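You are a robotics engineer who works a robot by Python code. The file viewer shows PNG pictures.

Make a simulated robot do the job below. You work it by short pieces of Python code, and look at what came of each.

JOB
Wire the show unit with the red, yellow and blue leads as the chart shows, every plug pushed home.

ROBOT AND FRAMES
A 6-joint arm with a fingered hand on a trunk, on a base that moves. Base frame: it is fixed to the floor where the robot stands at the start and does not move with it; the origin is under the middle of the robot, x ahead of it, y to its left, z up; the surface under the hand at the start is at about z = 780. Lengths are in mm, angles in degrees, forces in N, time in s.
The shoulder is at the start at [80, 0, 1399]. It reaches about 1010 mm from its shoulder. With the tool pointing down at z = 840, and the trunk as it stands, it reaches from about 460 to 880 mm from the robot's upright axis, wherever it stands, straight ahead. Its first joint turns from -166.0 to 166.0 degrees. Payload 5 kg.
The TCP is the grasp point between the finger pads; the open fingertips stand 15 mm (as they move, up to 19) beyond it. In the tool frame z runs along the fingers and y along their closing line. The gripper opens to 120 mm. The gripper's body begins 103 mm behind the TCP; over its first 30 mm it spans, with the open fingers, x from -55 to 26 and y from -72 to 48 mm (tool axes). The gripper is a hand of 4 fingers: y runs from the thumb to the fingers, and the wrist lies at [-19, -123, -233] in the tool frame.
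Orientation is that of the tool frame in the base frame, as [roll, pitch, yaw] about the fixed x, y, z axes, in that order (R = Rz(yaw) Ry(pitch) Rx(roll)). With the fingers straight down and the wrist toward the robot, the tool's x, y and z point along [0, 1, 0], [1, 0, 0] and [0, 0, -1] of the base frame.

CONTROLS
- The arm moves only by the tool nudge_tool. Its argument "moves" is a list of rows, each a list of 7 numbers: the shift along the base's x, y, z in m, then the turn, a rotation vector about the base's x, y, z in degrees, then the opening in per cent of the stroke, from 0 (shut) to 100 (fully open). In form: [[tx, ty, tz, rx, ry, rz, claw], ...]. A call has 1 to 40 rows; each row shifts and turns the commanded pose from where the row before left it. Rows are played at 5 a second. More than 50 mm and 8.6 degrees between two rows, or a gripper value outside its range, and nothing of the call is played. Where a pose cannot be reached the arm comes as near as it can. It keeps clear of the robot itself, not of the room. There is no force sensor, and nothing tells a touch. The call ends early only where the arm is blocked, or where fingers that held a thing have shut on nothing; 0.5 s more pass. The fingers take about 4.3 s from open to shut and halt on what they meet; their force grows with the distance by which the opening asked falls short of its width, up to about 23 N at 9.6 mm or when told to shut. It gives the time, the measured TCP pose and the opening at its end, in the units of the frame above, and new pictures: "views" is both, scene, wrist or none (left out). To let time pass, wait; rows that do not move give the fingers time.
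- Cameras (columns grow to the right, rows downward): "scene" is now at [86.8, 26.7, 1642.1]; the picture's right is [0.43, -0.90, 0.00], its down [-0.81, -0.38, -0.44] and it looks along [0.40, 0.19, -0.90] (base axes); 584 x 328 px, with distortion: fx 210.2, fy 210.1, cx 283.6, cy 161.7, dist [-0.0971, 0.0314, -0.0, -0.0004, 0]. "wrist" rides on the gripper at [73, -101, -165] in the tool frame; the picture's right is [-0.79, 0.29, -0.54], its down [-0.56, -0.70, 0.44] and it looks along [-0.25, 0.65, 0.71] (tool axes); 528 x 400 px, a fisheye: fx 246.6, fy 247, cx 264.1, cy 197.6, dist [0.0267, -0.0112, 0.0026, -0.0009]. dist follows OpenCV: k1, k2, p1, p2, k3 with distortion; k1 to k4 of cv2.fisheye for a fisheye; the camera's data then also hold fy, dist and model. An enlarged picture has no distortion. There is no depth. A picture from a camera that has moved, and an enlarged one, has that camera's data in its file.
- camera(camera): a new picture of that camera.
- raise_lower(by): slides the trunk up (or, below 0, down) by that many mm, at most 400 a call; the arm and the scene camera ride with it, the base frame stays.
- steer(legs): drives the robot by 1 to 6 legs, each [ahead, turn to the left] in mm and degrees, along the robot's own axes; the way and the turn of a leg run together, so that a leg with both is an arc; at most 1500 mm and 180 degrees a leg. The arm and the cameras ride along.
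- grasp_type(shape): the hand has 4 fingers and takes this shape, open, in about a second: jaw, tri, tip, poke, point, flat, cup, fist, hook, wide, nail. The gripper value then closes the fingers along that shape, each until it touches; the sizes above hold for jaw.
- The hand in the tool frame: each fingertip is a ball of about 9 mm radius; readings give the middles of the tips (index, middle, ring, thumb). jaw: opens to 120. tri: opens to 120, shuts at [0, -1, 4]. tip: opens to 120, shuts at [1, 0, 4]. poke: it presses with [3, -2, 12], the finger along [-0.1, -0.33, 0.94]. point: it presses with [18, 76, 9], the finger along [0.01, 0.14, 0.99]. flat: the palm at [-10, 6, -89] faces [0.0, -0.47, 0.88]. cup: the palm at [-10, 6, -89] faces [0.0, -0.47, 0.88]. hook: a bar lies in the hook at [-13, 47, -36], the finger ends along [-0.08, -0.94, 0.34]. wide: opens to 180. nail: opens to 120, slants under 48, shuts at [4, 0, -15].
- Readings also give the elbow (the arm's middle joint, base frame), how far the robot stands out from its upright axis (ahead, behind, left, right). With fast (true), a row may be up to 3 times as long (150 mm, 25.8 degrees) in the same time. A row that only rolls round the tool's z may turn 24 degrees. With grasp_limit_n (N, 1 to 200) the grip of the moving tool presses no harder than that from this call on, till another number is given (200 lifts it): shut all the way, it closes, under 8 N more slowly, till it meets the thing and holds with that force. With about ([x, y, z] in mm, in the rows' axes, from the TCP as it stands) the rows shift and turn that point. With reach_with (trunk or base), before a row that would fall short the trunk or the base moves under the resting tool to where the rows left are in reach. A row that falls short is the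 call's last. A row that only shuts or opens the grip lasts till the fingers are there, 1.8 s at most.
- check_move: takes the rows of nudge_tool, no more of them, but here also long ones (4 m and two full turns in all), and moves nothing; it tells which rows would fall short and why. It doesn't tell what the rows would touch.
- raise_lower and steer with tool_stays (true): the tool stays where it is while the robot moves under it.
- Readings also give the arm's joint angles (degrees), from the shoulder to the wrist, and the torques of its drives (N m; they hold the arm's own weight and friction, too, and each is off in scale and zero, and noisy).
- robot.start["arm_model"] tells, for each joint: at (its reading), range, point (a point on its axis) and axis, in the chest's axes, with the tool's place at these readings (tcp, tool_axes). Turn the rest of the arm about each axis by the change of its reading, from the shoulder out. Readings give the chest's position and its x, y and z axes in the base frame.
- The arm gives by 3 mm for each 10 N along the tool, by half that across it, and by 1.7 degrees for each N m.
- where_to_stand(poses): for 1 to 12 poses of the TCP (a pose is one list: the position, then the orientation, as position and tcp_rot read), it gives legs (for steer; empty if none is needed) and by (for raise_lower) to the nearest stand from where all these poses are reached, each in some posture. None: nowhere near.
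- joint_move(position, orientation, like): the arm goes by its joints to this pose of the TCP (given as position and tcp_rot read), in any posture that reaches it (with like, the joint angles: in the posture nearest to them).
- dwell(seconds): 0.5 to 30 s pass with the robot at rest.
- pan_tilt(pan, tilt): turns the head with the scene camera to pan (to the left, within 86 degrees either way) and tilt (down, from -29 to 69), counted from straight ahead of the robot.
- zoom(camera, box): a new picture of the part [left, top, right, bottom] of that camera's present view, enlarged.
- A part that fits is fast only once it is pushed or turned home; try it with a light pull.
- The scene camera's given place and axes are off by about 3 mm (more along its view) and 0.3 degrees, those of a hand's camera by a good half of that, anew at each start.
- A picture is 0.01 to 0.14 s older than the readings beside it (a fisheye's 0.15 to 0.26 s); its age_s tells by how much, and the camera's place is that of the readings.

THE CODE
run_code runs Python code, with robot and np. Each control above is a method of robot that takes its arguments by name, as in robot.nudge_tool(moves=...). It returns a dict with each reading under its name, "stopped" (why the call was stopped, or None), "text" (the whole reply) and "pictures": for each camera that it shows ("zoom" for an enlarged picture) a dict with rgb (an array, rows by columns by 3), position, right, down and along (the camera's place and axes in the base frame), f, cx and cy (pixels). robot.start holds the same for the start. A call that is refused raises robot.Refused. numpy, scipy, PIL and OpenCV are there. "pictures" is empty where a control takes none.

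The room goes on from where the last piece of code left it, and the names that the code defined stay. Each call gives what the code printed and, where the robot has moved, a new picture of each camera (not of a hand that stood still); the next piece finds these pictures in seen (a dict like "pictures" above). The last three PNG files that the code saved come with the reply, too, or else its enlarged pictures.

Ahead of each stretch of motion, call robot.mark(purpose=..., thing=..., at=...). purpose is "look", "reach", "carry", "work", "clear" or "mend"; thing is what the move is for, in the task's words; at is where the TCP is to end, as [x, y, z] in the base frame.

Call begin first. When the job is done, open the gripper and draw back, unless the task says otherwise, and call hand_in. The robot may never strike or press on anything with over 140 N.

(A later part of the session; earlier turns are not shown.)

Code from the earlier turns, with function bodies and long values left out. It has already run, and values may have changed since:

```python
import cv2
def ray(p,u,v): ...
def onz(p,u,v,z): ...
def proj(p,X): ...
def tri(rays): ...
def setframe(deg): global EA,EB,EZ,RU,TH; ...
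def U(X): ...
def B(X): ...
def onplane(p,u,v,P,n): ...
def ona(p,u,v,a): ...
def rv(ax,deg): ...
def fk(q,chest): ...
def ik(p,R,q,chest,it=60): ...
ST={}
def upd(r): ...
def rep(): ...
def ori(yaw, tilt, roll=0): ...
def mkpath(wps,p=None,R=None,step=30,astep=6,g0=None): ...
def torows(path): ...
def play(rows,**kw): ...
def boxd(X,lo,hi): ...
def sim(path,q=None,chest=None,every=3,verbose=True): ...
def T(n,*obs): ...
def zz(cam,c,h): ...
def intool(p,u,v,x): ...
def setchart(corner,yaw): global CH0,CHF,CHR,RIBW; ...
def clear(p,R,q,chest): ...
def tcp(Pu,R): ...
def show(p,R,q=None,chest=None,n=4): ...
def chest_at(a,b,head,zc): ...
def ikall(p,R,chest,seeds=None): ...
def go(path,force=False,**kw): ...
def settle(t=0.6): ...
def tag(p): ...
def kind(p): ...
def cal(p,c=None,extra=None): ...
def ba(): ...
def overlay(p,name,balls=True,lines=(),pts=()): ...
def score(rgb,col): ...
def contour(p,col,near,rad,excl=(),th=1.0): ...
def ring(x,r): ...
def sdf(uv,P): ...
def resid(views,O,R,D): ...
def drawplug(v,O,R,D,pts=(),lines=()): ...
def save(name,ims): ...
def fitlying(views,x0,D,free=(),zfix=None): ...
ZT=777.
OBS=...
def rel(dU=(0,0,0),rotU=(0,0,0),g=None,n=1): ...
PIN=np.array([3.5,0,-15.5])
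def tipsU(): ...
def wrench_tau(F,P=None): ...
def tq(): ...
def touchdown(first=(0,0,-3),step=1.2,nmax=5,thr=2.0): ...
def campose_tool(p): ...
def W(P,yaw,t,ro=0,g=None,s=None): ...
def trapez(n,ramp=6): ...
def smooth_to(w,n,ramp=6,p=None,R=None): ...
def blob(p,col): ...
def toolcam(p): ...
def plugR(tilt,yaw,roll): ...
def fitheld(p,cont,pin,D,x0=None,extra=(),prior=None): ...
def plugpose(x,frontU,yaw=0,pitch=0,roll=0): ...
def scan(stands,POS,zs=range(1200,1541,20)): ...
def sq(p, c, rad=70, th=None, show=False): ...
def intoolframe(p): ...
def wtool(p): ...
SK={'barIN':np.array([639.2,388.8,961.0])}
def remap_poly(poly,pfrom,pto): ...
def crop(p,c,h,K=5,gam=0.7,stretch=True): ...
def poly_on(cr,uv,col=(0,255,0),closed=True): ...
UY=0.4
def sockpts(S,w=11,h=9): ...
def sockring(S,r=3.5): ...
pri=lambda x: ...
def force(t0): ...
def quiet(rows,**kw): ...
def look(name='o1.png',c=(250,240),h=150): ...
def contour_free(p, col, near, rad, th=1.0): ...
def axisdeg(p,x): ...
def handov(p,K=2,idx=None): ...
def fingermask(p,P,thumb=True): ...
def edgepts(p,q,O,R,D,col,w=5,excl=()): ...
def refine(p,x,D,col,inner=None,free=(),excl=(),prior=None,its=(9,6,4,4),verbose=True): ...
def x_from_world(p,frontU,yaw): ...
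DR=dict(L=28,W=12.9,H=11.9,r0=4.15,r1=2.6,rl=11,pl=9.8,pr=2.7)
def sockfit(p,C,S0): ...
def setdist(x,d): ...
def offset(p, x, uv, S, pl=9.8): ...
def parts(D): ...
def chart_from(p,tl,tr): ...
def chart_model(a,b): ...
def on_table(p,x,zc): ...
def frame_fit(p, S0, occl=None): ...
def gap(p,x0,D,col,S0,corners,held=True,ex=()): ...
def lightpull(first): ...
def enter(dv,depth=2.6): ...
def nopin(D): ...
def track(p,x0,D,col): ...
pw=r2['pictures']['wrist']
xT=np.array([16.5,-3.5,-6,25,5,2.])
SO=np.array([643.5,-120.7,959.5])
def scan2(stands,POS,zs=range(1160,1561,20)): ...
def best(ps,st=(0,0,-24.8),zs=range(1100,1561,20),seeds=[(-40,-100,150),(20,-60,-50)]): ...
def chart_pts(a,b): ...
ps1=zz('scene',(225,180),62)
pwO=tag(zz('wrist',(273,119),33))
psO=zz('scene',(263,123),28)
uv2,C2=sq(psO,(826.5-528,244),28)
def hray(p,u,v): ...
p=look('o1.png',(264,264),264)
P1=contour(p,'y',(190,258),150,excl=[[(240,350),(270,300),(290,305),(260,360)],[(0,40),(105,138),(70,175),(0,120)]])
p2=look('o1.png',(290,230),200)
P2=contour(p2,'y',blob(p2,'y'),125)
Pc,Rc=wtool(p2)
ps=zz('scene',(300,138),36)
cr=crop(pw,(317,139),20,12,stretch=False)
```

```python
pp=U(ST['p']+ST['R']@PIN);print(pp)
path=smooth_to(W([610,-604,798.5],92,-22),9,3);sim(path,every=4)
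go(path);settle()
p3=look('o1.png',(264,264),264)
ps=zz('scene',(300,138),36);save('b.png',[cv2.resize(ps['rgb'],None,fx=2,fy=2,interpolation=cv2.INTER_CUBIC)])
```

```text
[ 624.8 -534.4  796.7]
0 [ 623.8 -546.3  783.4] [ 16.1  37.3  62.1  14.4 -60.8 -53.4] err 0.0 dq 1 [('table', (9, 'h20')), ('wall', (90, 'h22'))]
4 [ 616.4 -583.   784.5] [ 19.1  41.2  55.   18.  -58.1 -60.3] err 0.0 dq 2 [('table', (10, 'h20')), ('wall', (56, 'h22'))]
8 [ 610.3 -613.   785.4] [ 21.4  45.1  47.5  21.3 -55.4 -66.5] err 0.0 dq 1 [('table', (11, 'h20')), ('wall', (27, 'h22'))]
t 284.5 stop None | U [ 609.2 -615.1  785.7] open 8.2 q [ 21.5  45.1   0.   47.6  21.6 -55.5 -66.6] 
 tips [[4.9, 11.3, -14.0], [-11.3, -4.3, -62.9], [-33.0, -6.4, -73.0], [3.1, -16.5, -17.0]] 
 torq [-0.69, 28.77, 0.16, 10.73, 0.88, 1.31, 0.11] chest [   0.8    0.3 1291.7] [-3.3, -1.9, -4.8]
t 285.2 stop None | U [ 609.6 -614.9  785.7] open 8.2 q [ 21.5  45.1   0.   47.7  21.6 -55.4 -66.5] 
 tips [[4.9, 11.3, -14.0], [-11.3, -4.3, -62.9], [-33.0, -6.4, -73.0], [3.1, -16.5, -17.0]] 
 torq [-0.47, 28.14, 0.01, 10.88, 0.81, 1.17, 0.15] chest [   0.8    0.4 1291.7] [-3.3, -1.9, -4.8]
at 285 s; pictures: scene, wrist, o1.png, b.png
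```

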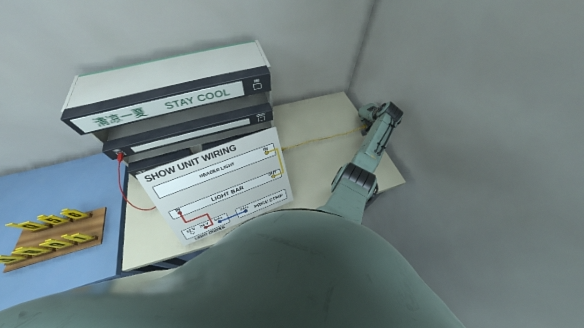

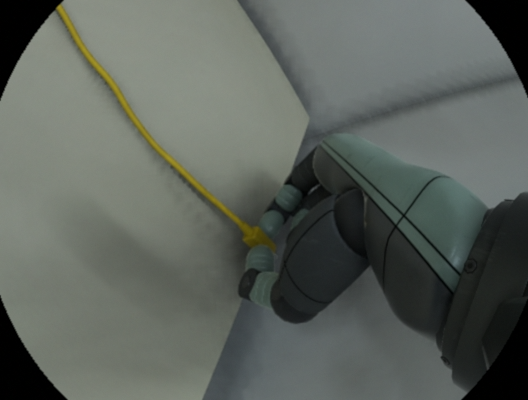

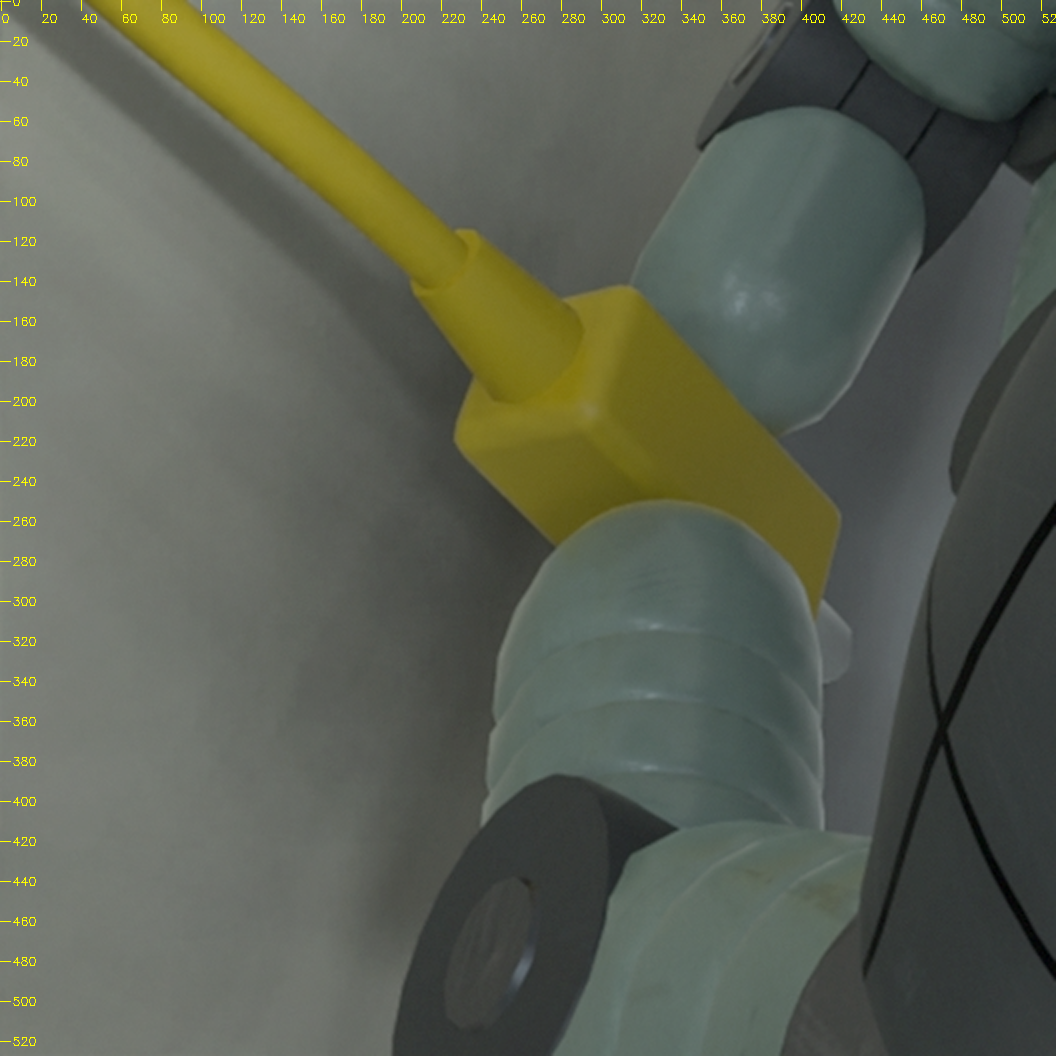

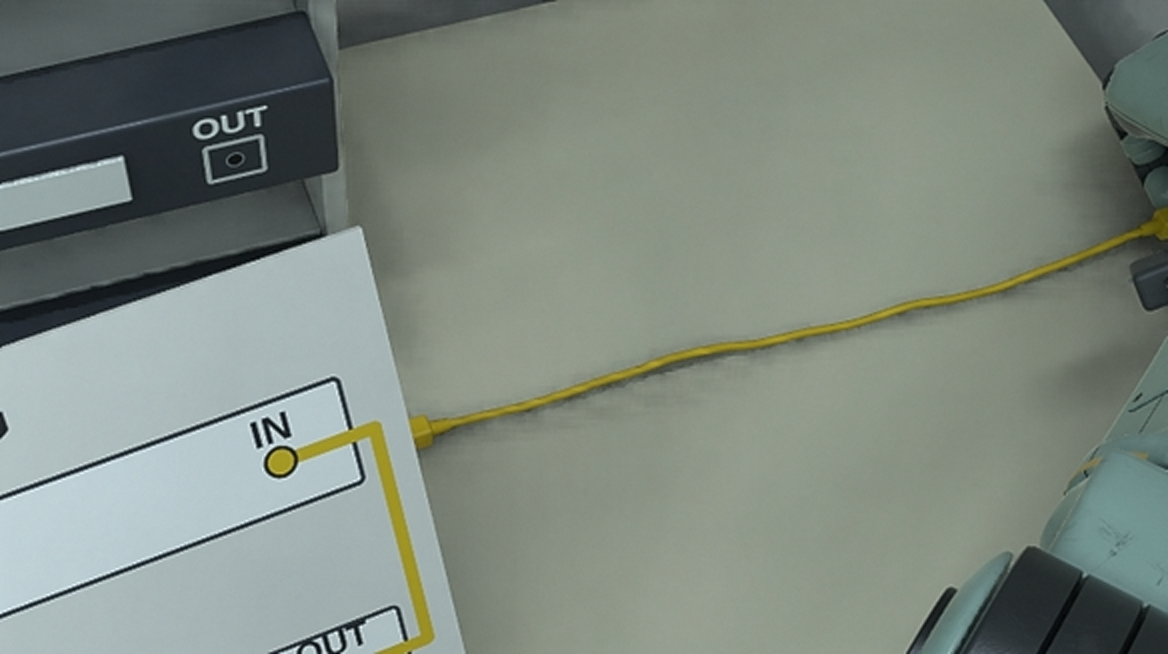

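```python
q=cal(ps);print('left plug body rear',U(onz(q,432/2,429/2,783)),'relief end',U(onz(q,451/2,424/2,783)))
pc=tag(robot.camera(camera='wrist')['pictures']['wrist']);q=cal(pc)
print('edge',[U(onz(q,*uv,778))[:2] for uv in[(242,300),(215,365),(300,150)]],'pinch',U(ST['p']+ST['R']@PIN))
```

```text
left plug body rear [ 605.9 -195.4  783. ] relief end [ 606.  -205.3  783. ]
edge [array([ 569.6, -626.5]), array([ 513.5, -625.8]), array([ 789.5, -628.4])] pinch [ 609.2 -605.9  798.8]
at 285 s; pictures: none, as the robot has not moved
```

```python
play(rel((0,3,-6.5),n=2)+rel(g=20,n=2))
wl=W([606,-190,815],90,29)
robot.mark(purpose='reach',thing='yellow lead, left plug',at=[float(v) for v in W([606,-186,789],90,29)[0]])
pp=U(ST['p']+ST['R']@PIN)
path=mkpath([W(pp+[0,2,24],92,-22,s=12),W([606,-560,850],92,-18),W([606,-250,850],90,25),W([606,-205,832],90,29,s=25),W([606,-190,815],90,29,s=12)],step=36,astep=7)
q1=sim(path,every=4)
go(path);settle()
p=look('o1.png',(264,264),264)
```

```text
t 287.1 stop None | U [ 610.8 -611.1  779.4] open 24.4 q [ 21.4  44.7   0.   47.2  21.7 -54.7 -66.7] 
 tips [[4.4, 21.4, -14.7], [-11.9, -4.0, -56.6], [-32.8, -9.4, -65.9], [2.4, -21.2, -15.7]] 
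 torq [-0.41, 28.4, -0.07, 10.79, 0.8, 1.16, 0.16] chest [   0.8    0.4 1291.7] [-3.3, -1.9, -4.8]
0 [ 610.8 -610.4  787.4] [ 21.2  44.5  48.9  21.1 -56.  -66. ] err 0.0 dq 2 [('table', (13, 'h20')), ('wall', (30, 'h22'))]
4 [ 606.3 -568.1  836.3] [ 19.9  40.7  65.2  19.6 -70.2 -58.2] err 0.0 dq 6 [('table', (63, 'h20')), ('wall', (68, 'h22'))]
8 [ 606.2 -425.2  835.5] [ 15.5  33.2  79.5  26.6 -86.1 -41.2] err 0.0 dq 4 [('table', (64, 'h20')), ('chart', (142, 'el'))]
12 [ 606.  -282.3  834.7] [ 10.2  25.6  88.7  36.8 -92.8 -24. ] err 0.0 dq 4 [('table', (63, 'h20')), ('chart', (104, 'el'))]
16 [ 606.  -193.   808.2] [  5.1  19.   91.5  41.3 -89.2 -17.1] err 0.0 dq 1 [('low', (23, 'h20')), ('sideR', (32, 'h18'))]
17 [ 606.  -185.5  799.7] [  4.4  18.1  91.4  41.1 -88.  -17.3] err 0.0 dq 1 [('low', (17, 'h19')), ('sideR', (27, 'h18'))]
t 291.2 stop None | U [ 604.  -187.2  799.1] open 24.4 q [  4.4  18.1   0.   91.6  40.9 -88.2 -17.3] 
 tips [[4.4, 21.4, -14.7], [-12.0, -4.8, -56.8], [-32.8, -9.4, -65.9], [2.4, -21.2, -15.7]] 
 torq [-0.59, 18.34, 0.14, 10.32, 1.44, 0.88, 0.1] chest [   0.8    0.6 1291.7] [-3.3, -1.9, -4.8]
t 291.8 stop None | U [ 604.  -187.1  799.1] open 24.4 q [  4.4  18.1   0.   91.6  40.9 -88.2 -17.3] 
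 tips [[4.4, 21.4, -14.7], [-12.0, -4.8, -56.8], [-32.8, -9.4, -65.9], [2.4, -21.2, -15.7]] 
 torq [-0.47, 18.82, 0.04, 10.1, 1.45, 0.81, 0.04] chest [   0.8    0.4 1291.7] [-3.3, -1.9, -4.8]
at 292 s; pictures: scene, wrist, o1.png
```

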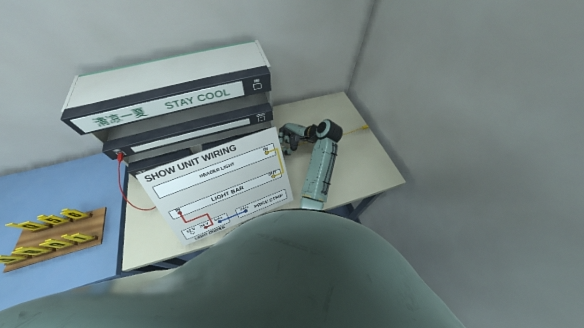

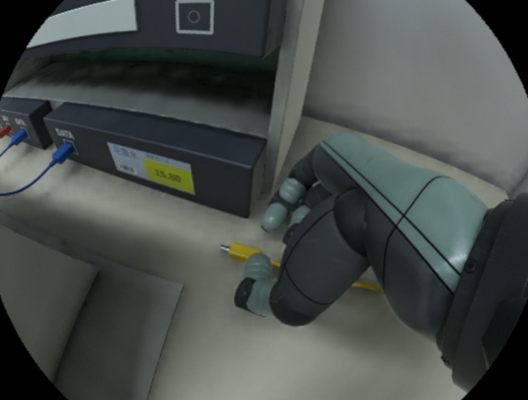

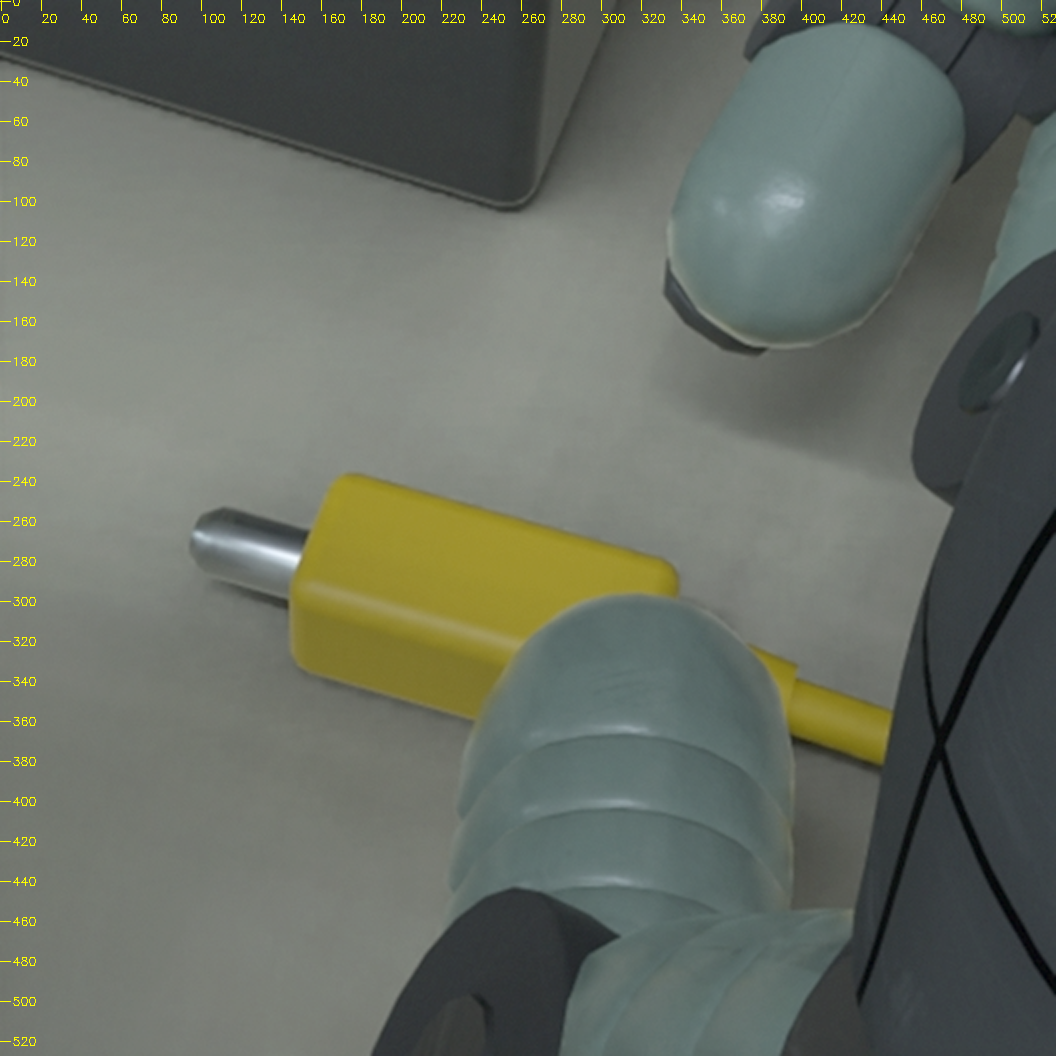

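```python
TH=[(232,365),(248,322),(275,296),(315,288),(345,294),(375,318),(392,345),(400,372),(300,420)]
P1=contour(p,'y',(235,295),125,excl=[TH])
for D_ in (DR,dict(DR,W=11.9,H=12.9)): O,R,d=fitlying([(p,P1)],[606,-167,783,90],D_,zfix=ZT+D_['H']/2)
O2,R2,d2=fitlying([(p,P1)],[606,-167,783,90],DR,free=('L','W','H'),zfix=783)
pB=tag(zz('wrist',(45,146),40));pO=tag(zz('wrist',(194,33),33))
save('a.png',[drawplug((p,P1),O2,R2,d2),pO['rgb']]);save('b.png',[cv2.resize(pB['rgb'],None,fx=2,fy=2,interpolation=cv2.INTER_CUBIC)])
Pc,Rc=wtool(p);print('pinch by cam',U(Pc+Rc@PIN),'by tcp',U(ST['p']+ST['R']@PIN),'strip corner',U(onz(cal(p),266,106,ZT)))
```

```text
front [ 604.6 -162.   783. ] yaw 91.9 {} med res 0.82
front [ 604.2 -162.1  783.5] yaw 92.7 {} med res 0.30
front [ 604.4 -162.1  783. ] yaw 92.5 {'L': 28.2, 'W': 11.9, 'H': 13.2} med res 0.26
pinch by cam [ 604.9 -191.2  814. ] by tcp [ 604.  -191.5  814.4] strip corner [ 647.3 -165.9  777. ]
at 292 s; pictures: a.png, b.png
```

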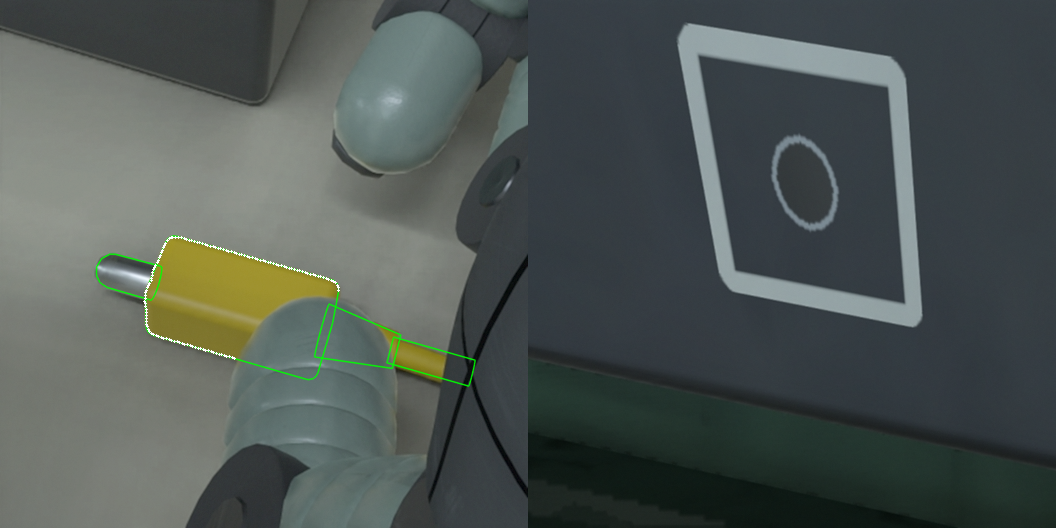

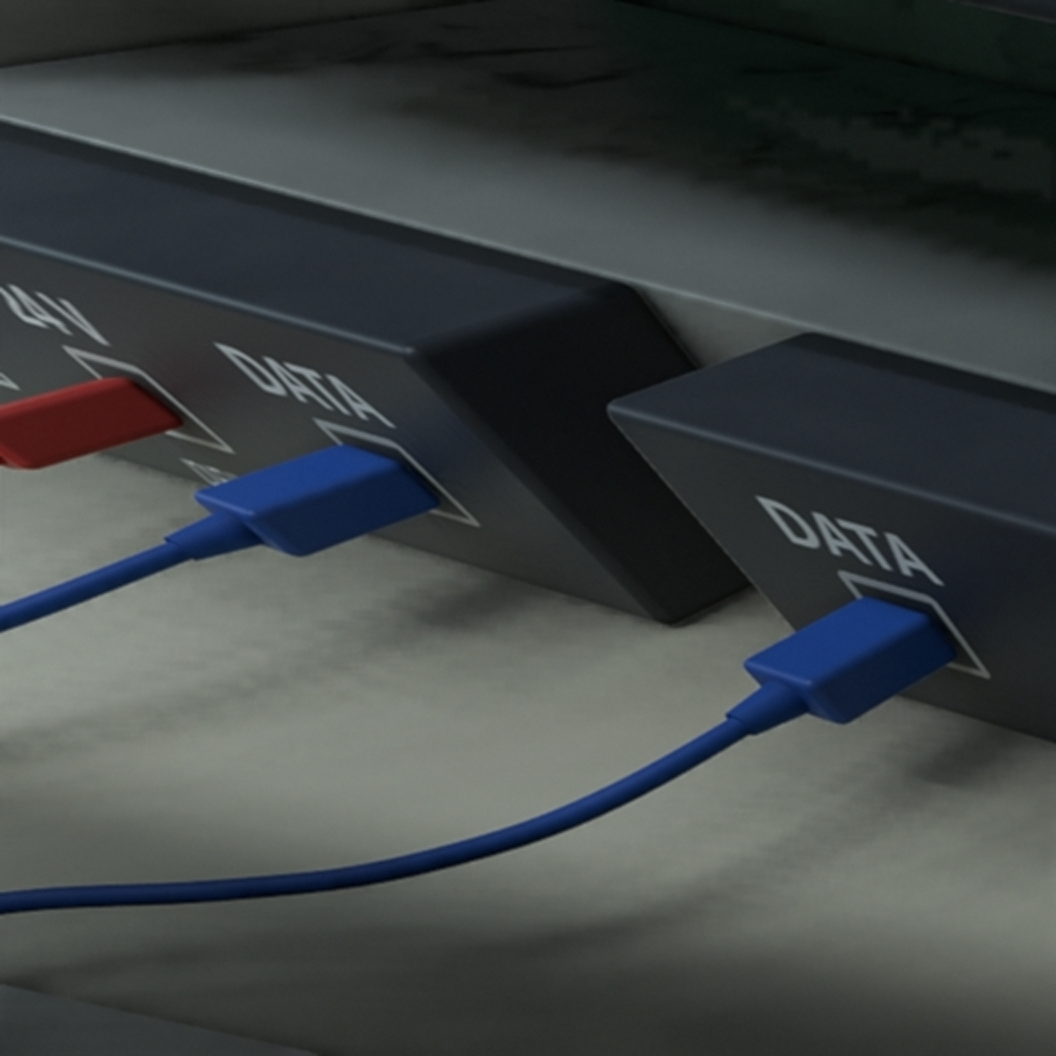

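```python
DY=dict(DR,W=11.9,H=12.9)
uv,C=sq(pO,(805-528,182),150);X,e=tri([ray(cal(pO),*uv),ray(cal(pwO),*sq(pwO,(259,273),95)[0]),ray(cal(psO),*uv2)]);print('OUT',U(X),e,sockfit(pO,C,SO))
PL=np.array([604.6,-180.6,789.3])
path=mkpath([W(PL+[0,0,12],92.5,29.5,s=9),W(PL+[0,0,2.8],92.5,29.5,s=6)])
sim(path,every=1);go(path)
touchdown((0,0,-2),nmax=3)
p2=look('o1.png',(290,230),200)
```

```text
OUT [ 642.2 -121.2  959.6] [0.5483032791457048, 0.9365183685337447, 0.5143493235787876] (array([ 643.2, -120.5,  960. ]), np.float64(0.22331435696924018))
0 [ 604.2 -181.6  792.6] [  4.2  18.   90.3  41.6 -87.9 -18.7] err 0.0 dq 1 [('low', (12, 'h19')), ('table', (20, 'h20'))]
1 [ 604.4 -176.   786.1] [  3.8  18.   89.   42.2 -87.6 -20. ] err 0.0 dq 1 [('low', (6, 'h19')), ('table', (14, 'h20'))]
2 [ 604.4 -176.   781.5] [  3.8  17.9  88.4  42.2 -87.  -20.5] err 0.0 dq 1 [('low', (6, 'h19')), ('table', (9, 'h20'))]
3 [ 604.4 -176.   776.9] [  3.8  17.8  87.8  42.2 -86.5 -21. ] err 0.0 dq 1 [('table', (5, 'h20')), ('low', (6, 'h19'))]
t 292.9 stop None | U [ 604.9 -175.7  776.8] open 24.4 q [  3.8  17.8   0.   87.8  42.5 -86.3 -20.9] 
 tips [[4.4, 21.4, -14.7], [-12.0, -4.8, -56.8], [-32.8, -9.4, -65.9], [2.4, -21.2, -15.7]] 
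 torq [-0.77, 18.22, -0.06, 10.21, 1.44, 0.8, 0.06] chest [   0.9    0.5 1291.7] [-3.3, -1.9, -4.8]
t 293.5 stop None | U [ 604.8 -174.8  775.8] open 24.4 q [  3.8  17.7   0.   87.6  42.5 -86.1 -21. ] 
 tips [[4.4, 21.4, -14.7], [-12.0, -4.8, -56.8], [-32.8, -9.4, -65.9], [3.1, -22.0, -17.1]] 
 torq [-0.32, 18.63, 0.02, 9.4, 1.33, 0.82, -0.02] chest [   0.8    0.5 1291.7] [-3.3, -1.9, -4.8]
  F~0.6 [0.45, 0.41, -0.81, -0.11, 0.02, -0.08] [array([ 626.3, -177.4,  790.8]), array([ 583. , -181.5,  792.1])]
t 294.0 stop None | U [ 604.7 -175.2  775.3] open 24.6 q [  3.8  17.8   0.   87.4  42.5 -86.1 -21.1] 
 tips [[4.4, 21.4, -14.7], [-12.0, -4.8, -56.8], [-32.8, -9.4, -65.9], [3.1, -22.0, -17.1]] 
 torq [-0.8, 17.56, 0.17, 8.79, 0.93, 0.75, -0.09] chest [   0.3    0.5 1291.7] [-3.3, -1.9, -4.8]
  F~2.9 [-0.03, -0.66, -1.42, -0.51, -0.05, -0.15] [array([ 626.2, -177.7,  790.3]), array([ 582.9, -181.9,  791.6])]
at 294 s; pictures: scene, wrist, o1.png
```

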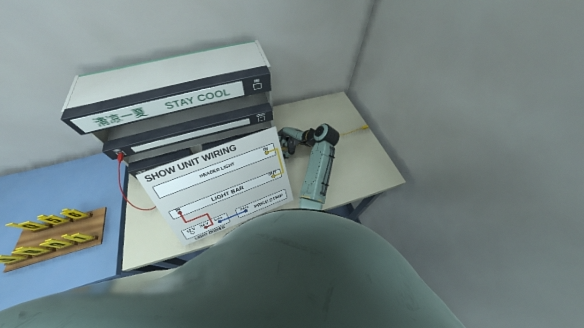

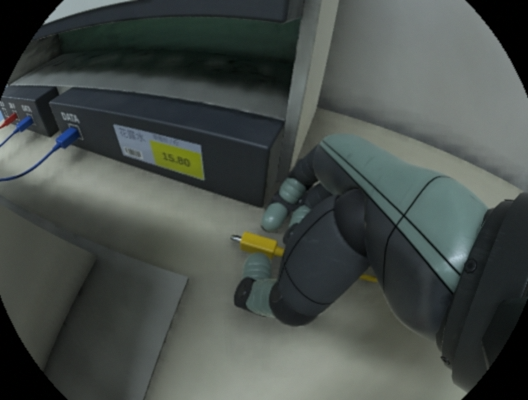

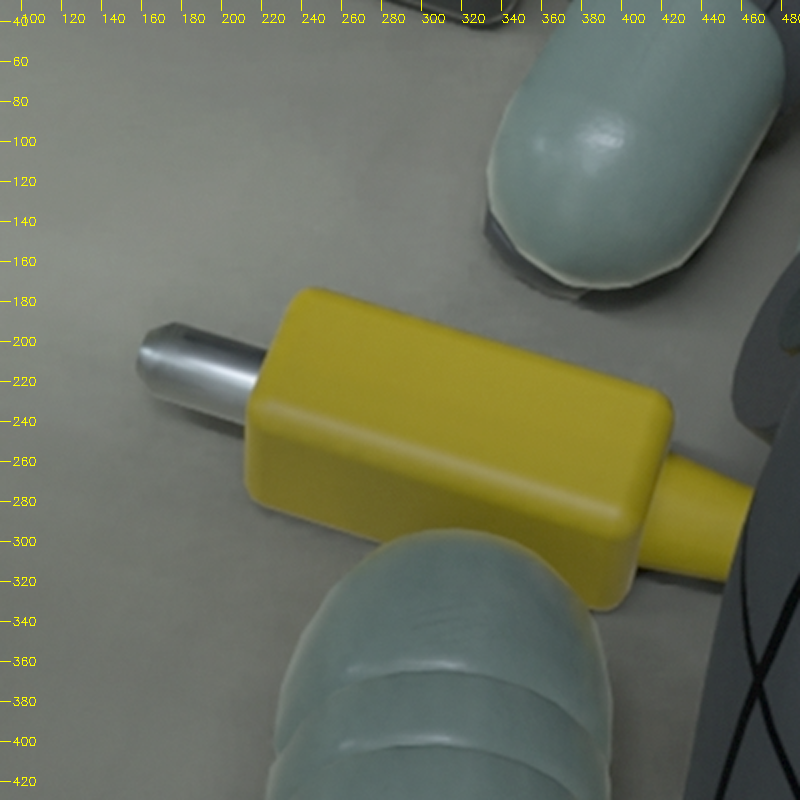

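```python
play(rel(g=0,n=5),grasp_limit_n=5)
SO=np.array([643.0,-121.0,959.6])
robot.mark(purpose='carry',thing='yellow plug to light bar OUT',at=[float(v) for v in plugpose(xT,SO,0,0,75)[0]])
play(rel((0,-1,8))+rel((0,-3,9)))
p3=look('o1.png',(290,230),200)
x0=x_from_world(p2,[604.2,-162.1,783.5],92.7);print(x0)
x,im=track(p3,setdist(x0,196),DY,'y');save('a.png',[im])
```

```text
t 296.2 stop None | U [ 605.8 -175.5  774.9] open 7.3 q [  3.8  17.7   0.   87.4  42.5 -86.  -21.1] 
 tips [[4.7, 10.3, -14.4], [-11.1, -3.6, -66.3], [-32.9, -6.9, -75.1], [3.1, -16.4, -16.9]] 
 torq [-0.5, 17.67, 0.0, 9.27, 1.08, 0.75, -0.03] chest [   0.5    0.6 1291.7] [-3.3, -1.9, -4.8]
t 297.1 stop None | U [ 605.3 -179.2  790.9] open 6.0 q [  4.1  18.4   0.   89.1  42.5 -87.9 -19.8] 
 tips [[7.0, 9.9, -14.3], [-11.4, -4.6, -64.4], [-34.1, -7.6, -73.3], [3.0, -18.3, -16.9]] 
 torq [-0.44, 19.46, -0.05, 9.74, 1.63, 0.7, 0.03] chest [   1.     0.4 1291.7] [-3.3, -1.9, -4.8]
[16.4 -2.  -0.7 29.7  0.3  0.3]
front [18.  -3.1 -3.4] ang [28.6  3.3 -2.9] dist 196.5 {} med 0.14 n 125 world yaw,pitch [57.   1.1]
at 297 s; pictures: scene, wrist, o1.png, a.png
```

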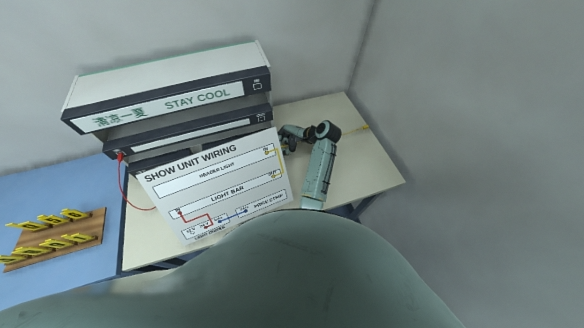

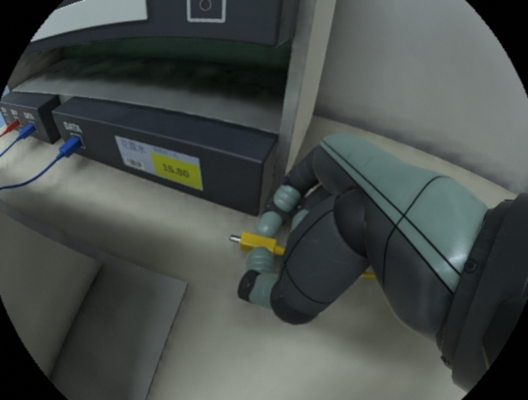

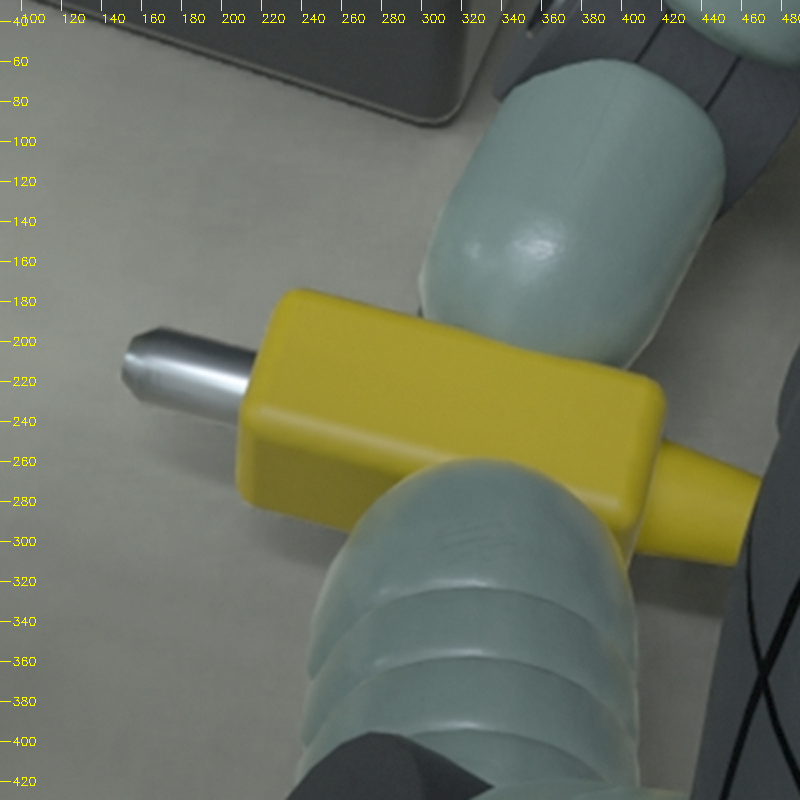

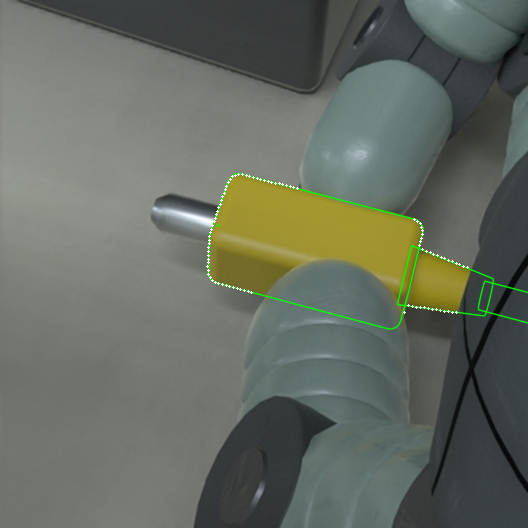

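```python
from scipy.optimize import minimize
xY=x.copy()
NS=20;LS=np.r_[np.full(NS,381/NS),11,28.]
def rodE(v,P0,t0,Lg,Xp,Nn,wp,mu,end=None):
    V=v.reshape(-1,3);nv=np.linalg.norm(V,axis=1,keepdims=True);T=V/nv
    Tt=np.r_[T,T[-1:]];X=P0+np.cumsum(Tt*LS[:,None],0)
    w=np.r_[np.full(NS,LS[0]),wp/2,wp/2];rad=np.r_[np.full(NS,2.),6,6]
    D=np.diff(np.r_[[t0],T],axis=0);k=np.full(NS+1,Lg**3/LS[0]);k[[0,-1]]*=2
    E=.5*(k*(D**2).sum(1)).sum();gT=k[:,None]*D;gT[:-1]-=(k[:,None]*D)[1:]
    G=np.zeros_like(X);E+=(w*(X[:,2]-ZT)).sum();G[:,2]+=w
    pen=np.maximum(0,ZT+rad-X[:,2]);kp=w*2;E+=.5*(kp*pen**2).sum();G[:,2]-=kp*pen
    if Xp is not None:
        d=X[:,:2]-Xp[:,:2];s=np.sqrt((d**2).sum(1)+.3**2);E+=(mu*Nn*s).sum();G[:,:2]+=(mu*Nn/s)[:,None]*d
    if end is not None:
        d=X[-3:]-end;E+=50*(d**2).sum();G[-3:]+=100*d
    gs=np.cumsum(G[::-1],0)[::-1]*LS[:,None];gT+=gs[:-1];gT[-1]+=gs[-1]
    g=(gT-T*(gT*T).sum(1,keepdims=True))/nv
    rodE.last=(X,kp*pen,T);return E/1e4,g.ravel()/1e4
def rodstep(T,P0,t0,Lg,Xp,Nn,wp=300,mu=.6,end=None):
    for _ in range(2 if Xp is not None else 1):
        s=minimize(rodE,T.ravel(),args=(P0,t0,Lg,Xp,Nn,wp,mu,end),jac=True,method='L-BFGS-B',options=dict(maxiter=600,maxcor=30));rodE(s.x,P0,t0,Lg,Xp,Nn,wp,mu,end);X,N2,T=rodE.last;Nn=N2 if Nn is None else (Nn+N2)/2
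    return X,Nn,T
im=cv2.resize(ps1['rgb'],None,fx=2,fy=2,interpolation=cv2.INTER_CUBIC)
print(SK)
for Lg,col in((45,(0,255,0)),(70,(255,255,0)),(110,(0,255,255))):
    th=np.linspace(0,np.pi,NS+1);T=np.c_[-np.cos(th),-.3*np.sin(th),-np.sin(th)]
    X,_,_=rodstep(T,np.array([601,388.,960]),np.array([-1,0,0.]),Lg,None,None,end=np.array([[601,314,812],[612,314,812],[640,314,812.]]))
    print(Lg,X.min(0));cv2.polylines(im,[np.round(2*proj(cal(ps1),[B(v) for v in X])).astype(np.int32)],False,col,1,cv2.LINE_AA)
save('a.png',[im[200:,:600]])
```

```text
{'barIN': array([639.2, 388.8, 961. ]), '24V': array([640.3, 313.9, 812.3]), 'Dd': array([640.3, 233.9, 812.3]), 'Dp': array([640.8,  84. , 812.4])}
45 [502.6 312.3 777.5]
70 [485.8 313.8 777.5]
110 [462.5 313.4 794.1]
at 297 s; pictures: a.png
```

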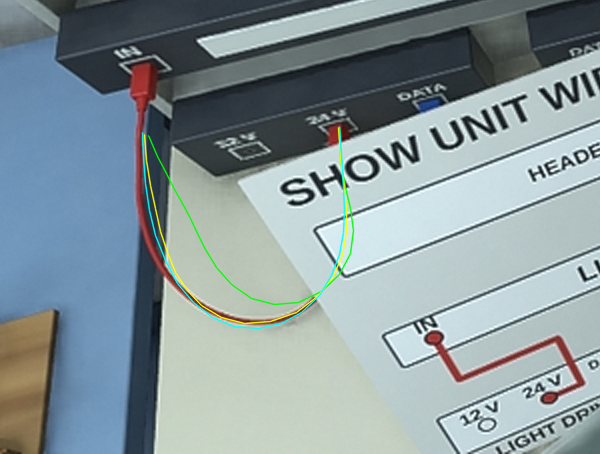

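```python
def cordsim(path,x,X0,Lg=80,wp=300,keep=False):
    X=X0.copy();Nn=None;out=[]
    p,R,_=path[0];ax=U(R@plugR(*x[3:])[:,0]);P0=U(p+R@x[:3])-39*ax
    T=np.diff(np.r_[[P0],X[:-1]],axis=0);T/=np.linalg.norm(T,axis=1,keepdims=True);Nn=np.r_[np.full(NS,LS[0]),wp/2,wp/2]*(X[:,2]<ZT+8)
    for p,R,_ in path:
        ax=U(R@plugR(*x[3:])[:,0]);P0=U(p+R@x[:3])-39*ax
        X,Nn,T=rodstep(T,P0,-ax,Lg,X,Nn,wp);out.append(np.r_[[P0],X])
    return out
def endpose(X): d=X[-1]-X[-2];return np.round(X[-1]-d*18/28).tolist(),round(float(np.degrees(np.arctan2(d[1],d[0]))))
s_=np.cumsum(LS);X0=np.c_[606+5*s_/420,-200-s_,np.r_[np.full(NS,779.),783,783]]
def wplug(x,front,yaw,roll,s=None,pitch=0):
    p_,R_=plugpose(x,np.array(front,float),yaw,pitch,roll);return (p_,R_,None) if s is None else (p_,R_,None,s)
fin=[wplug(xY,[585,-175,965],25,60),wplug(xY,SO-[30,0,0],UY,80),wplug(xY,SO,UY,80)]
import time
for name,wps in {'direct':[W([580,-215,960],85,30)],'470/1030':[W([470,-215,860],85,30),W([470,-215,1030],85,30)],'400/1000':[W([400,-215,830],90,30),W([400,-215,1000],90,30)],'400/1060':[W([400,-215,890],90,30),W([400,-215,1060],90,30)],'400,-280/1120':[W([400,-280,950],90,30),W([400,-280,1120],90,30)]}.items():
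    t=time.time();path=mkpath(wps+fin,step=14,astep=5)
    print(name,[(wp,endpose(cordsim(path,xY,X0,80,wp)[-1])) for wp in(150,400)],round(time.time()-t,1))
```

```text
direct [(150, ([571.0, -420.0, 782.0], -83)), (400, ([578.0, -440.0, 782.0], -82))] 0.4
470/1030 [(150, ([554.0, -421.0, 782.0], -86)), (400, ([564.0, -440.0, 782.0], -85))] 0.6
400/1000 [(150, ([544.0, -421.0, 782.0], -89)), (400, ([553.0, -441.0, 782.0], -87))] 0.7
400/1060 [(150, ([527.0, -421.0, 782.0], -92)), (400, ([536.0, -440.0, 782.0], -91))] 0.8
400,-280/1120 [(150, ([508.0, -418.0, 782.0], -96)), (400, ([518.0, -438.0, 782.0], -95))] 0.9
at 297 s; pictures: none, as the robot has not moved
```

```python
ch=(ST['chest'][0]+[0,0,165],ST['chest'][1])
qq=np.array([5,17,0,85,40,-100,90.])
for ro in (65,75,85):
    for d in (-30,10):
        print(ro,d,end=' ');w=wplug(xY,SO+[d,0,0],UY,ro);show(w[0],w[1],qq,ch,n=4)
A=[W([592,-198,830],90,29)];A2=[W([592,-198,995],90,29)]
fin=[wplug(xY,[580,-165,995],50,38),wplug(xY,[585,-130,985],12,72),wplug(xY,SO-[29,0,0],UY,78,s=12)]
path=mkpath(A+A2+fin+[wplug(xY,SO,UY,78)],step=14,astep=5)
print([(wp,endpose(cordsim(path,xY,X0,80,wp)[-1])) for wp in(150,400)])
qa=sim(mkpath(A,step=15),every=1)
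for dz in (40,80,120,165):
    c=clear(A[0][0]+[0,0,dz],A[0][1],qa,(ST['chest'][0]+[0,0,dz],ST['chest'][1]));print(dz,sorted(c.items(),key=lambda a:a[1][0])[:3])
sim(mkpath(fin,p=A2[0][0],R=A2[0][1],step=25,astep=7),qa,ch,every=2)
for yw in(-70,-78,-85):
    print(yw,best([W([575,-430,789],yw,29)[:2],W([575,-430,825],yw,29)[:2]]))
w=W([575,-430,789],-78,29);show(w[0],w[1],np.array([-3,45,0,45,-42,-108,150.]),(B([0,0,1310]),ST['chest'][1]),n=5)
```

```text
65 -30 [ -3.9  11.8  99.4  29.6 -99.9  97.3] err 0.0 [('chart', (21, 'h7')), ('bar', (37, 'h16')), ('hdr', (71, 'h0')), ('sideR', (83, 'h20'))]
65 10 [ -5.9  16.8  92.4  29.  -97.2  97.9] err 0.0 [('bar', (-3, 'h16')), ('chart', (33, 'h7')), ('sideR', (46, 'h19')), ('hdr', (47, 'h14'))]
75 -30 [  -0.3   13.2   93.7   39.1 -100.4   97.1] err 0.0 [('chart', (31, 'h9')), ('bar', (37, 'h16')), ('hdr', (71, 'h15')), ('low', (82, 'h18'))]
75 10 [ -2.6  18.2  86.5  38.5 -97.4  97.4] err 0.0 [('bar', (-3, 'h16')), ('chart', (45, 'h7')), ('sideR', (47, 'h19')), ('hdr', (51, 'h14'))]
85 -30 [   2.5   14.6   87.    48.  -100.8   96.5] err 0.0 [('chart', (35, 'h9')), ('bar', (37, 'h16')), ('hdr', (71, 'h15')), ('low', (77, 'h18'))]
85 10 [  0.2  19.7  79.6  47.5 -97.5  96.4] err 0.0 [('bar', (-3, 'h16')), ('sideR', (47, 'h15')), ('chart', (56, 'h7')), ('hdr', (57, 'h14'))]
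[(150, ([574.0, -418.0, 782.0], -82)), (400, ([580.0, -438.0, 782.0], -80))]
0 [ 600.9 -184.   798.8] [  4.8  18.2  91.   42.2 -89.1 -18.8] err 0.0 dq 2 [('low', (15, 'h19')), ('table', (27, 'h20'))]
1 [ 596.4 -188.8  806.8] [  5.4  17.9  92.8  41.9 -90.1 -17.7] err 0.0 dq 2 [('low', (21, 'h19')), ('table', (35, 'h20'))]
2 [ 592.  -193.5  814.7] [  6.1  17.7  94.6  41.7 -91.2 -16.6] err 0.0 dq 2 [('low', (27, 'h19')), ('table', (43, 'h20'))]
40 [('low', (37, 'h20')), ('bar', (39, 'h18')), ('sideR', (43, 'h18'))]
80 [('bar', (29, 'h19')), ('sideR', (43, 'h18')), ('low', (64, 'h20'))]
120 [('bar', (27, 'h19')), ('sideR', (43, 'h18')), ('hdr', (72, 'h10'))]
165 [('bar', (29, 'h19')), ('sideR', (43, 'h18')), ('hdr', (51, 'h10'))]
0 [ 589.2 -191.2  980.3] [  5.3  17.5  96.   38.6 -92.4  -9.7] err 0.0 dq 7 [('bar', (30, 'h19')), ('sideR', (45, 'h18'))]
2 [ 583.6 -186.5  981.3] [  3.6  17.5  98.1  32.8 -95.6   3.6] err 0.0 dq 7 [('bar', (34, 'h19')), ('chart', (44, 'h15'))]
4 [ 577.9 -181.8  982.4] [  2.   18.   99.2  27.7 -99.9  16.2] err 0.0 dq 6 [('chart', (35, 'h15')), ('bar', (39, 'h19'))]
6 [ 572.3 -177.2  983.4] [   0.6   19.    99.4   23.6 -104.8   28.3] err 0.0 dq 6 [('chart', (28, 'h15')), ('bar', (46, 'h19'))]
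8 [ 566.7 -172.5  984.4] [  -0.6   20.2   98.7   20.5 -110.    40. ] err 0.0 dq 6 [('chart', (23, 'h15')), ('bar', (54, 'h19'))]
10 [ 567.2 -160.1  983.1] [   0.1   20.    96.9   24.5 -111.6   51.7] err 0.0 dq 6 [('chart', (23, 'h15')), ('bar', (53, 'h19'))]
12 [ 567.8 -147.6  981.8] [   0.8   19.3   95.7   29.  -112.3   63.5] err 0.0 dq 6 [('chart', (27, 'h15')), ('bar', (55, 'h19'))]
14 [ 568.3 -135.2  980.6] [   1.5   18.    95.1   33.8 -112.2   75.5] err 0.0 dq 6 [('chart', (29, 'h14')), ('bar', (59, 'h19'))]
16 [ 568.9 -122.8  979.3] [   2.1   16.1   95.1   38.7 -111.3   87.4] err 0.0 dq 6 [('chart', (22, 'h24')), ('bar', (64, 'h20'))]
18 [ 584.3 -116.5  967.1] [   1.4   14.9   93.4   40.3 -106.    92.3] err 0.0 dq 3 [('chart', (33, 'h14')), ('bar', (51, 'h16'))]
20 [ 599.6 -110.2  955. ] [   0.5   13.7   91.6   41.8 -100.5   97. ] err 0.0 dq 3 [('chart', (33, 'h9')), ('bar', (36, 'h16'))]
-70 (1220, 1380, [-2.0, 38.0, 59.0, -46.0, -105.0, 138.0])
-78 (1260, 1340, [-2.0, 43.0, 50.0, -44.0, -108.0, 147.0])
-85 (1280, 1300, [-2.0, 48.0, 39.0, -41.0, -109.0, 156.0])
[  -7.5   44.8   38.   -42.1 -101.1  154.3] err 0.0 [('table', (2, 'h20')), ('chart', (6, 'el')), ('bar', (52, 'fore')), ('sideR', (53, 'h2')), ('rib', (85, 'el'))]
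at 297 s; pictures: none, as the robot has not moved
```

```python
go(mkpath([W([592,-198,820],90,29)],step=10),grasp_limit_n=11)
upd(robot.raise_lower(by=170));rep()
fin=[wplug(xY,[587,-165,978],50,40),wplug(xY,[598,-128,966],12,73),wplug(xY,SO-[29,0,0],UY,80,s=8)]
path=mkpath(fin,step=22,astep=6.5);sim(path,every=4)
go(path);settle()
p=look('o1.png',(264,264),264)
ps=zz('scene',(300,150),50);save('b.png',[cv2.resize(ps['rgb'],None,fx=2,fy=2,interpolation=cv2.INTER_CUBIC)])
```

```text
t 298.1 stop None | U [ 591.  -193.6  803.7] open 6.1 q [  5.9  17.5   0.   93.3  41.5 -90.3 -17.2] 
 tips [[5.6, 9.7, -14.4], [-11.3, -3.2, -65.4], [-32.9, -6.8, -74.5], [2.9, -16.3, -17.1]] 
 torq [-0.69, 18.58, 0.0, 9.94, 1.49, 0.74, 0.05] chest [   0.7    0.5 1291.7] [-3.3, -1.9, -4.8]
t 300.8 stop None | U [ 591.1 -192.9  973.8] open 6.1 q [  5.9  17.6   0.   93.2  41.5 -90.3 -17.3] 
 tips [[5.6, 9.7, -14.4], [-11.3, -3.2, -65.4], [-33.4, -7.2, -76.1], [2.9, -16.3, -17.1]] 
 torq [-0.44, 18.97, 0.04, 10.38, 1.49, 0.72, 0.13] chest [   0.4   -0.3 1460.7] [-3.3, -1.9, -4.8]
0 [ 589.1 -190.6  973.1] [  5.   17.4  94.4  38.3 -91.5 -10.3] err 0.0 dq 7 [('bar', (29, 'h19')), ('sideR', (45, 'h18'))]
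4 [ 581.3 -181.4  970.4] [  1.7  18.4  95.9  27.5 -98.4  15.8] err 0.0 dq 6 [('bar', (37, 'h19')), ('chart', (41, 'h15'))]
8 [ 573.4 -172.2  967.6] [  -0.9   21.    93.7   20.6 -107.7   39.6] err 0.0 dq 6 [('chart', (36, 'h15')), ('bar', (48, 'h20'))]
12 [ 577.6 -146.5  964. ] [   0.3   20.2   90.2   29.  -109.1   62.4] err 0.0 dq 6 [('chart', (43, 'h14')), ('bar', (45, 'h19'))]
16 [ 581.9 -120.7  960.4] [   1.2   17.    89.4   38.5 -107.4   85.6] err 0.0 dq 6 [('chart', (39, 'h14')), ('bar', (51, 'h20'))]
19 [ 599.6 -110.   955.4] [   1.    14.    89.7   43.5 -100.    96.5] err 0.0 dq 4 [('chart', (34, 'h9')), ('bar', (36, 'h16'))]
t 305.2 stop None | U [ 601.9 -109.9  955.4] open 5.5 q [   0.9   14.2    0.    89.5   43.2 -100.    96.1] 
 tips [[5.8, 9.9, -14.2], [-10.5, -2.8, -68.2], [-33.2, -5.6, -76.2], [2.9, -16.3, -17.1]] 
 torq [-0.63, 17.62, 0.09, 9.5, 1.42, 0.43, 0.01] chest [   0.     0.  1460.7] [-3.3, -1.9, -4.8]
t 305.9 stop None | U [ 602.4 -109.9  955.6] open 5.5 q [   0.8   14.3    0.    89.5   43.2 -100.    96.1] 
 tips [[5.8, 9.9, -14.2], [-10.5, -2.8, -68.2], [-33.2, -5.6, -76.2], [2.9, -16.3, -17.1]] 
 torq [-0.29, 17.05, 0.02, 9.72, 1.4, 0.32, -0.02] chest [   0.1   -0.3 1460.7] [-3.3, -1.9, -4.8]
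at 306 s; pictures: scene, wrist, o1.png, b.png
```

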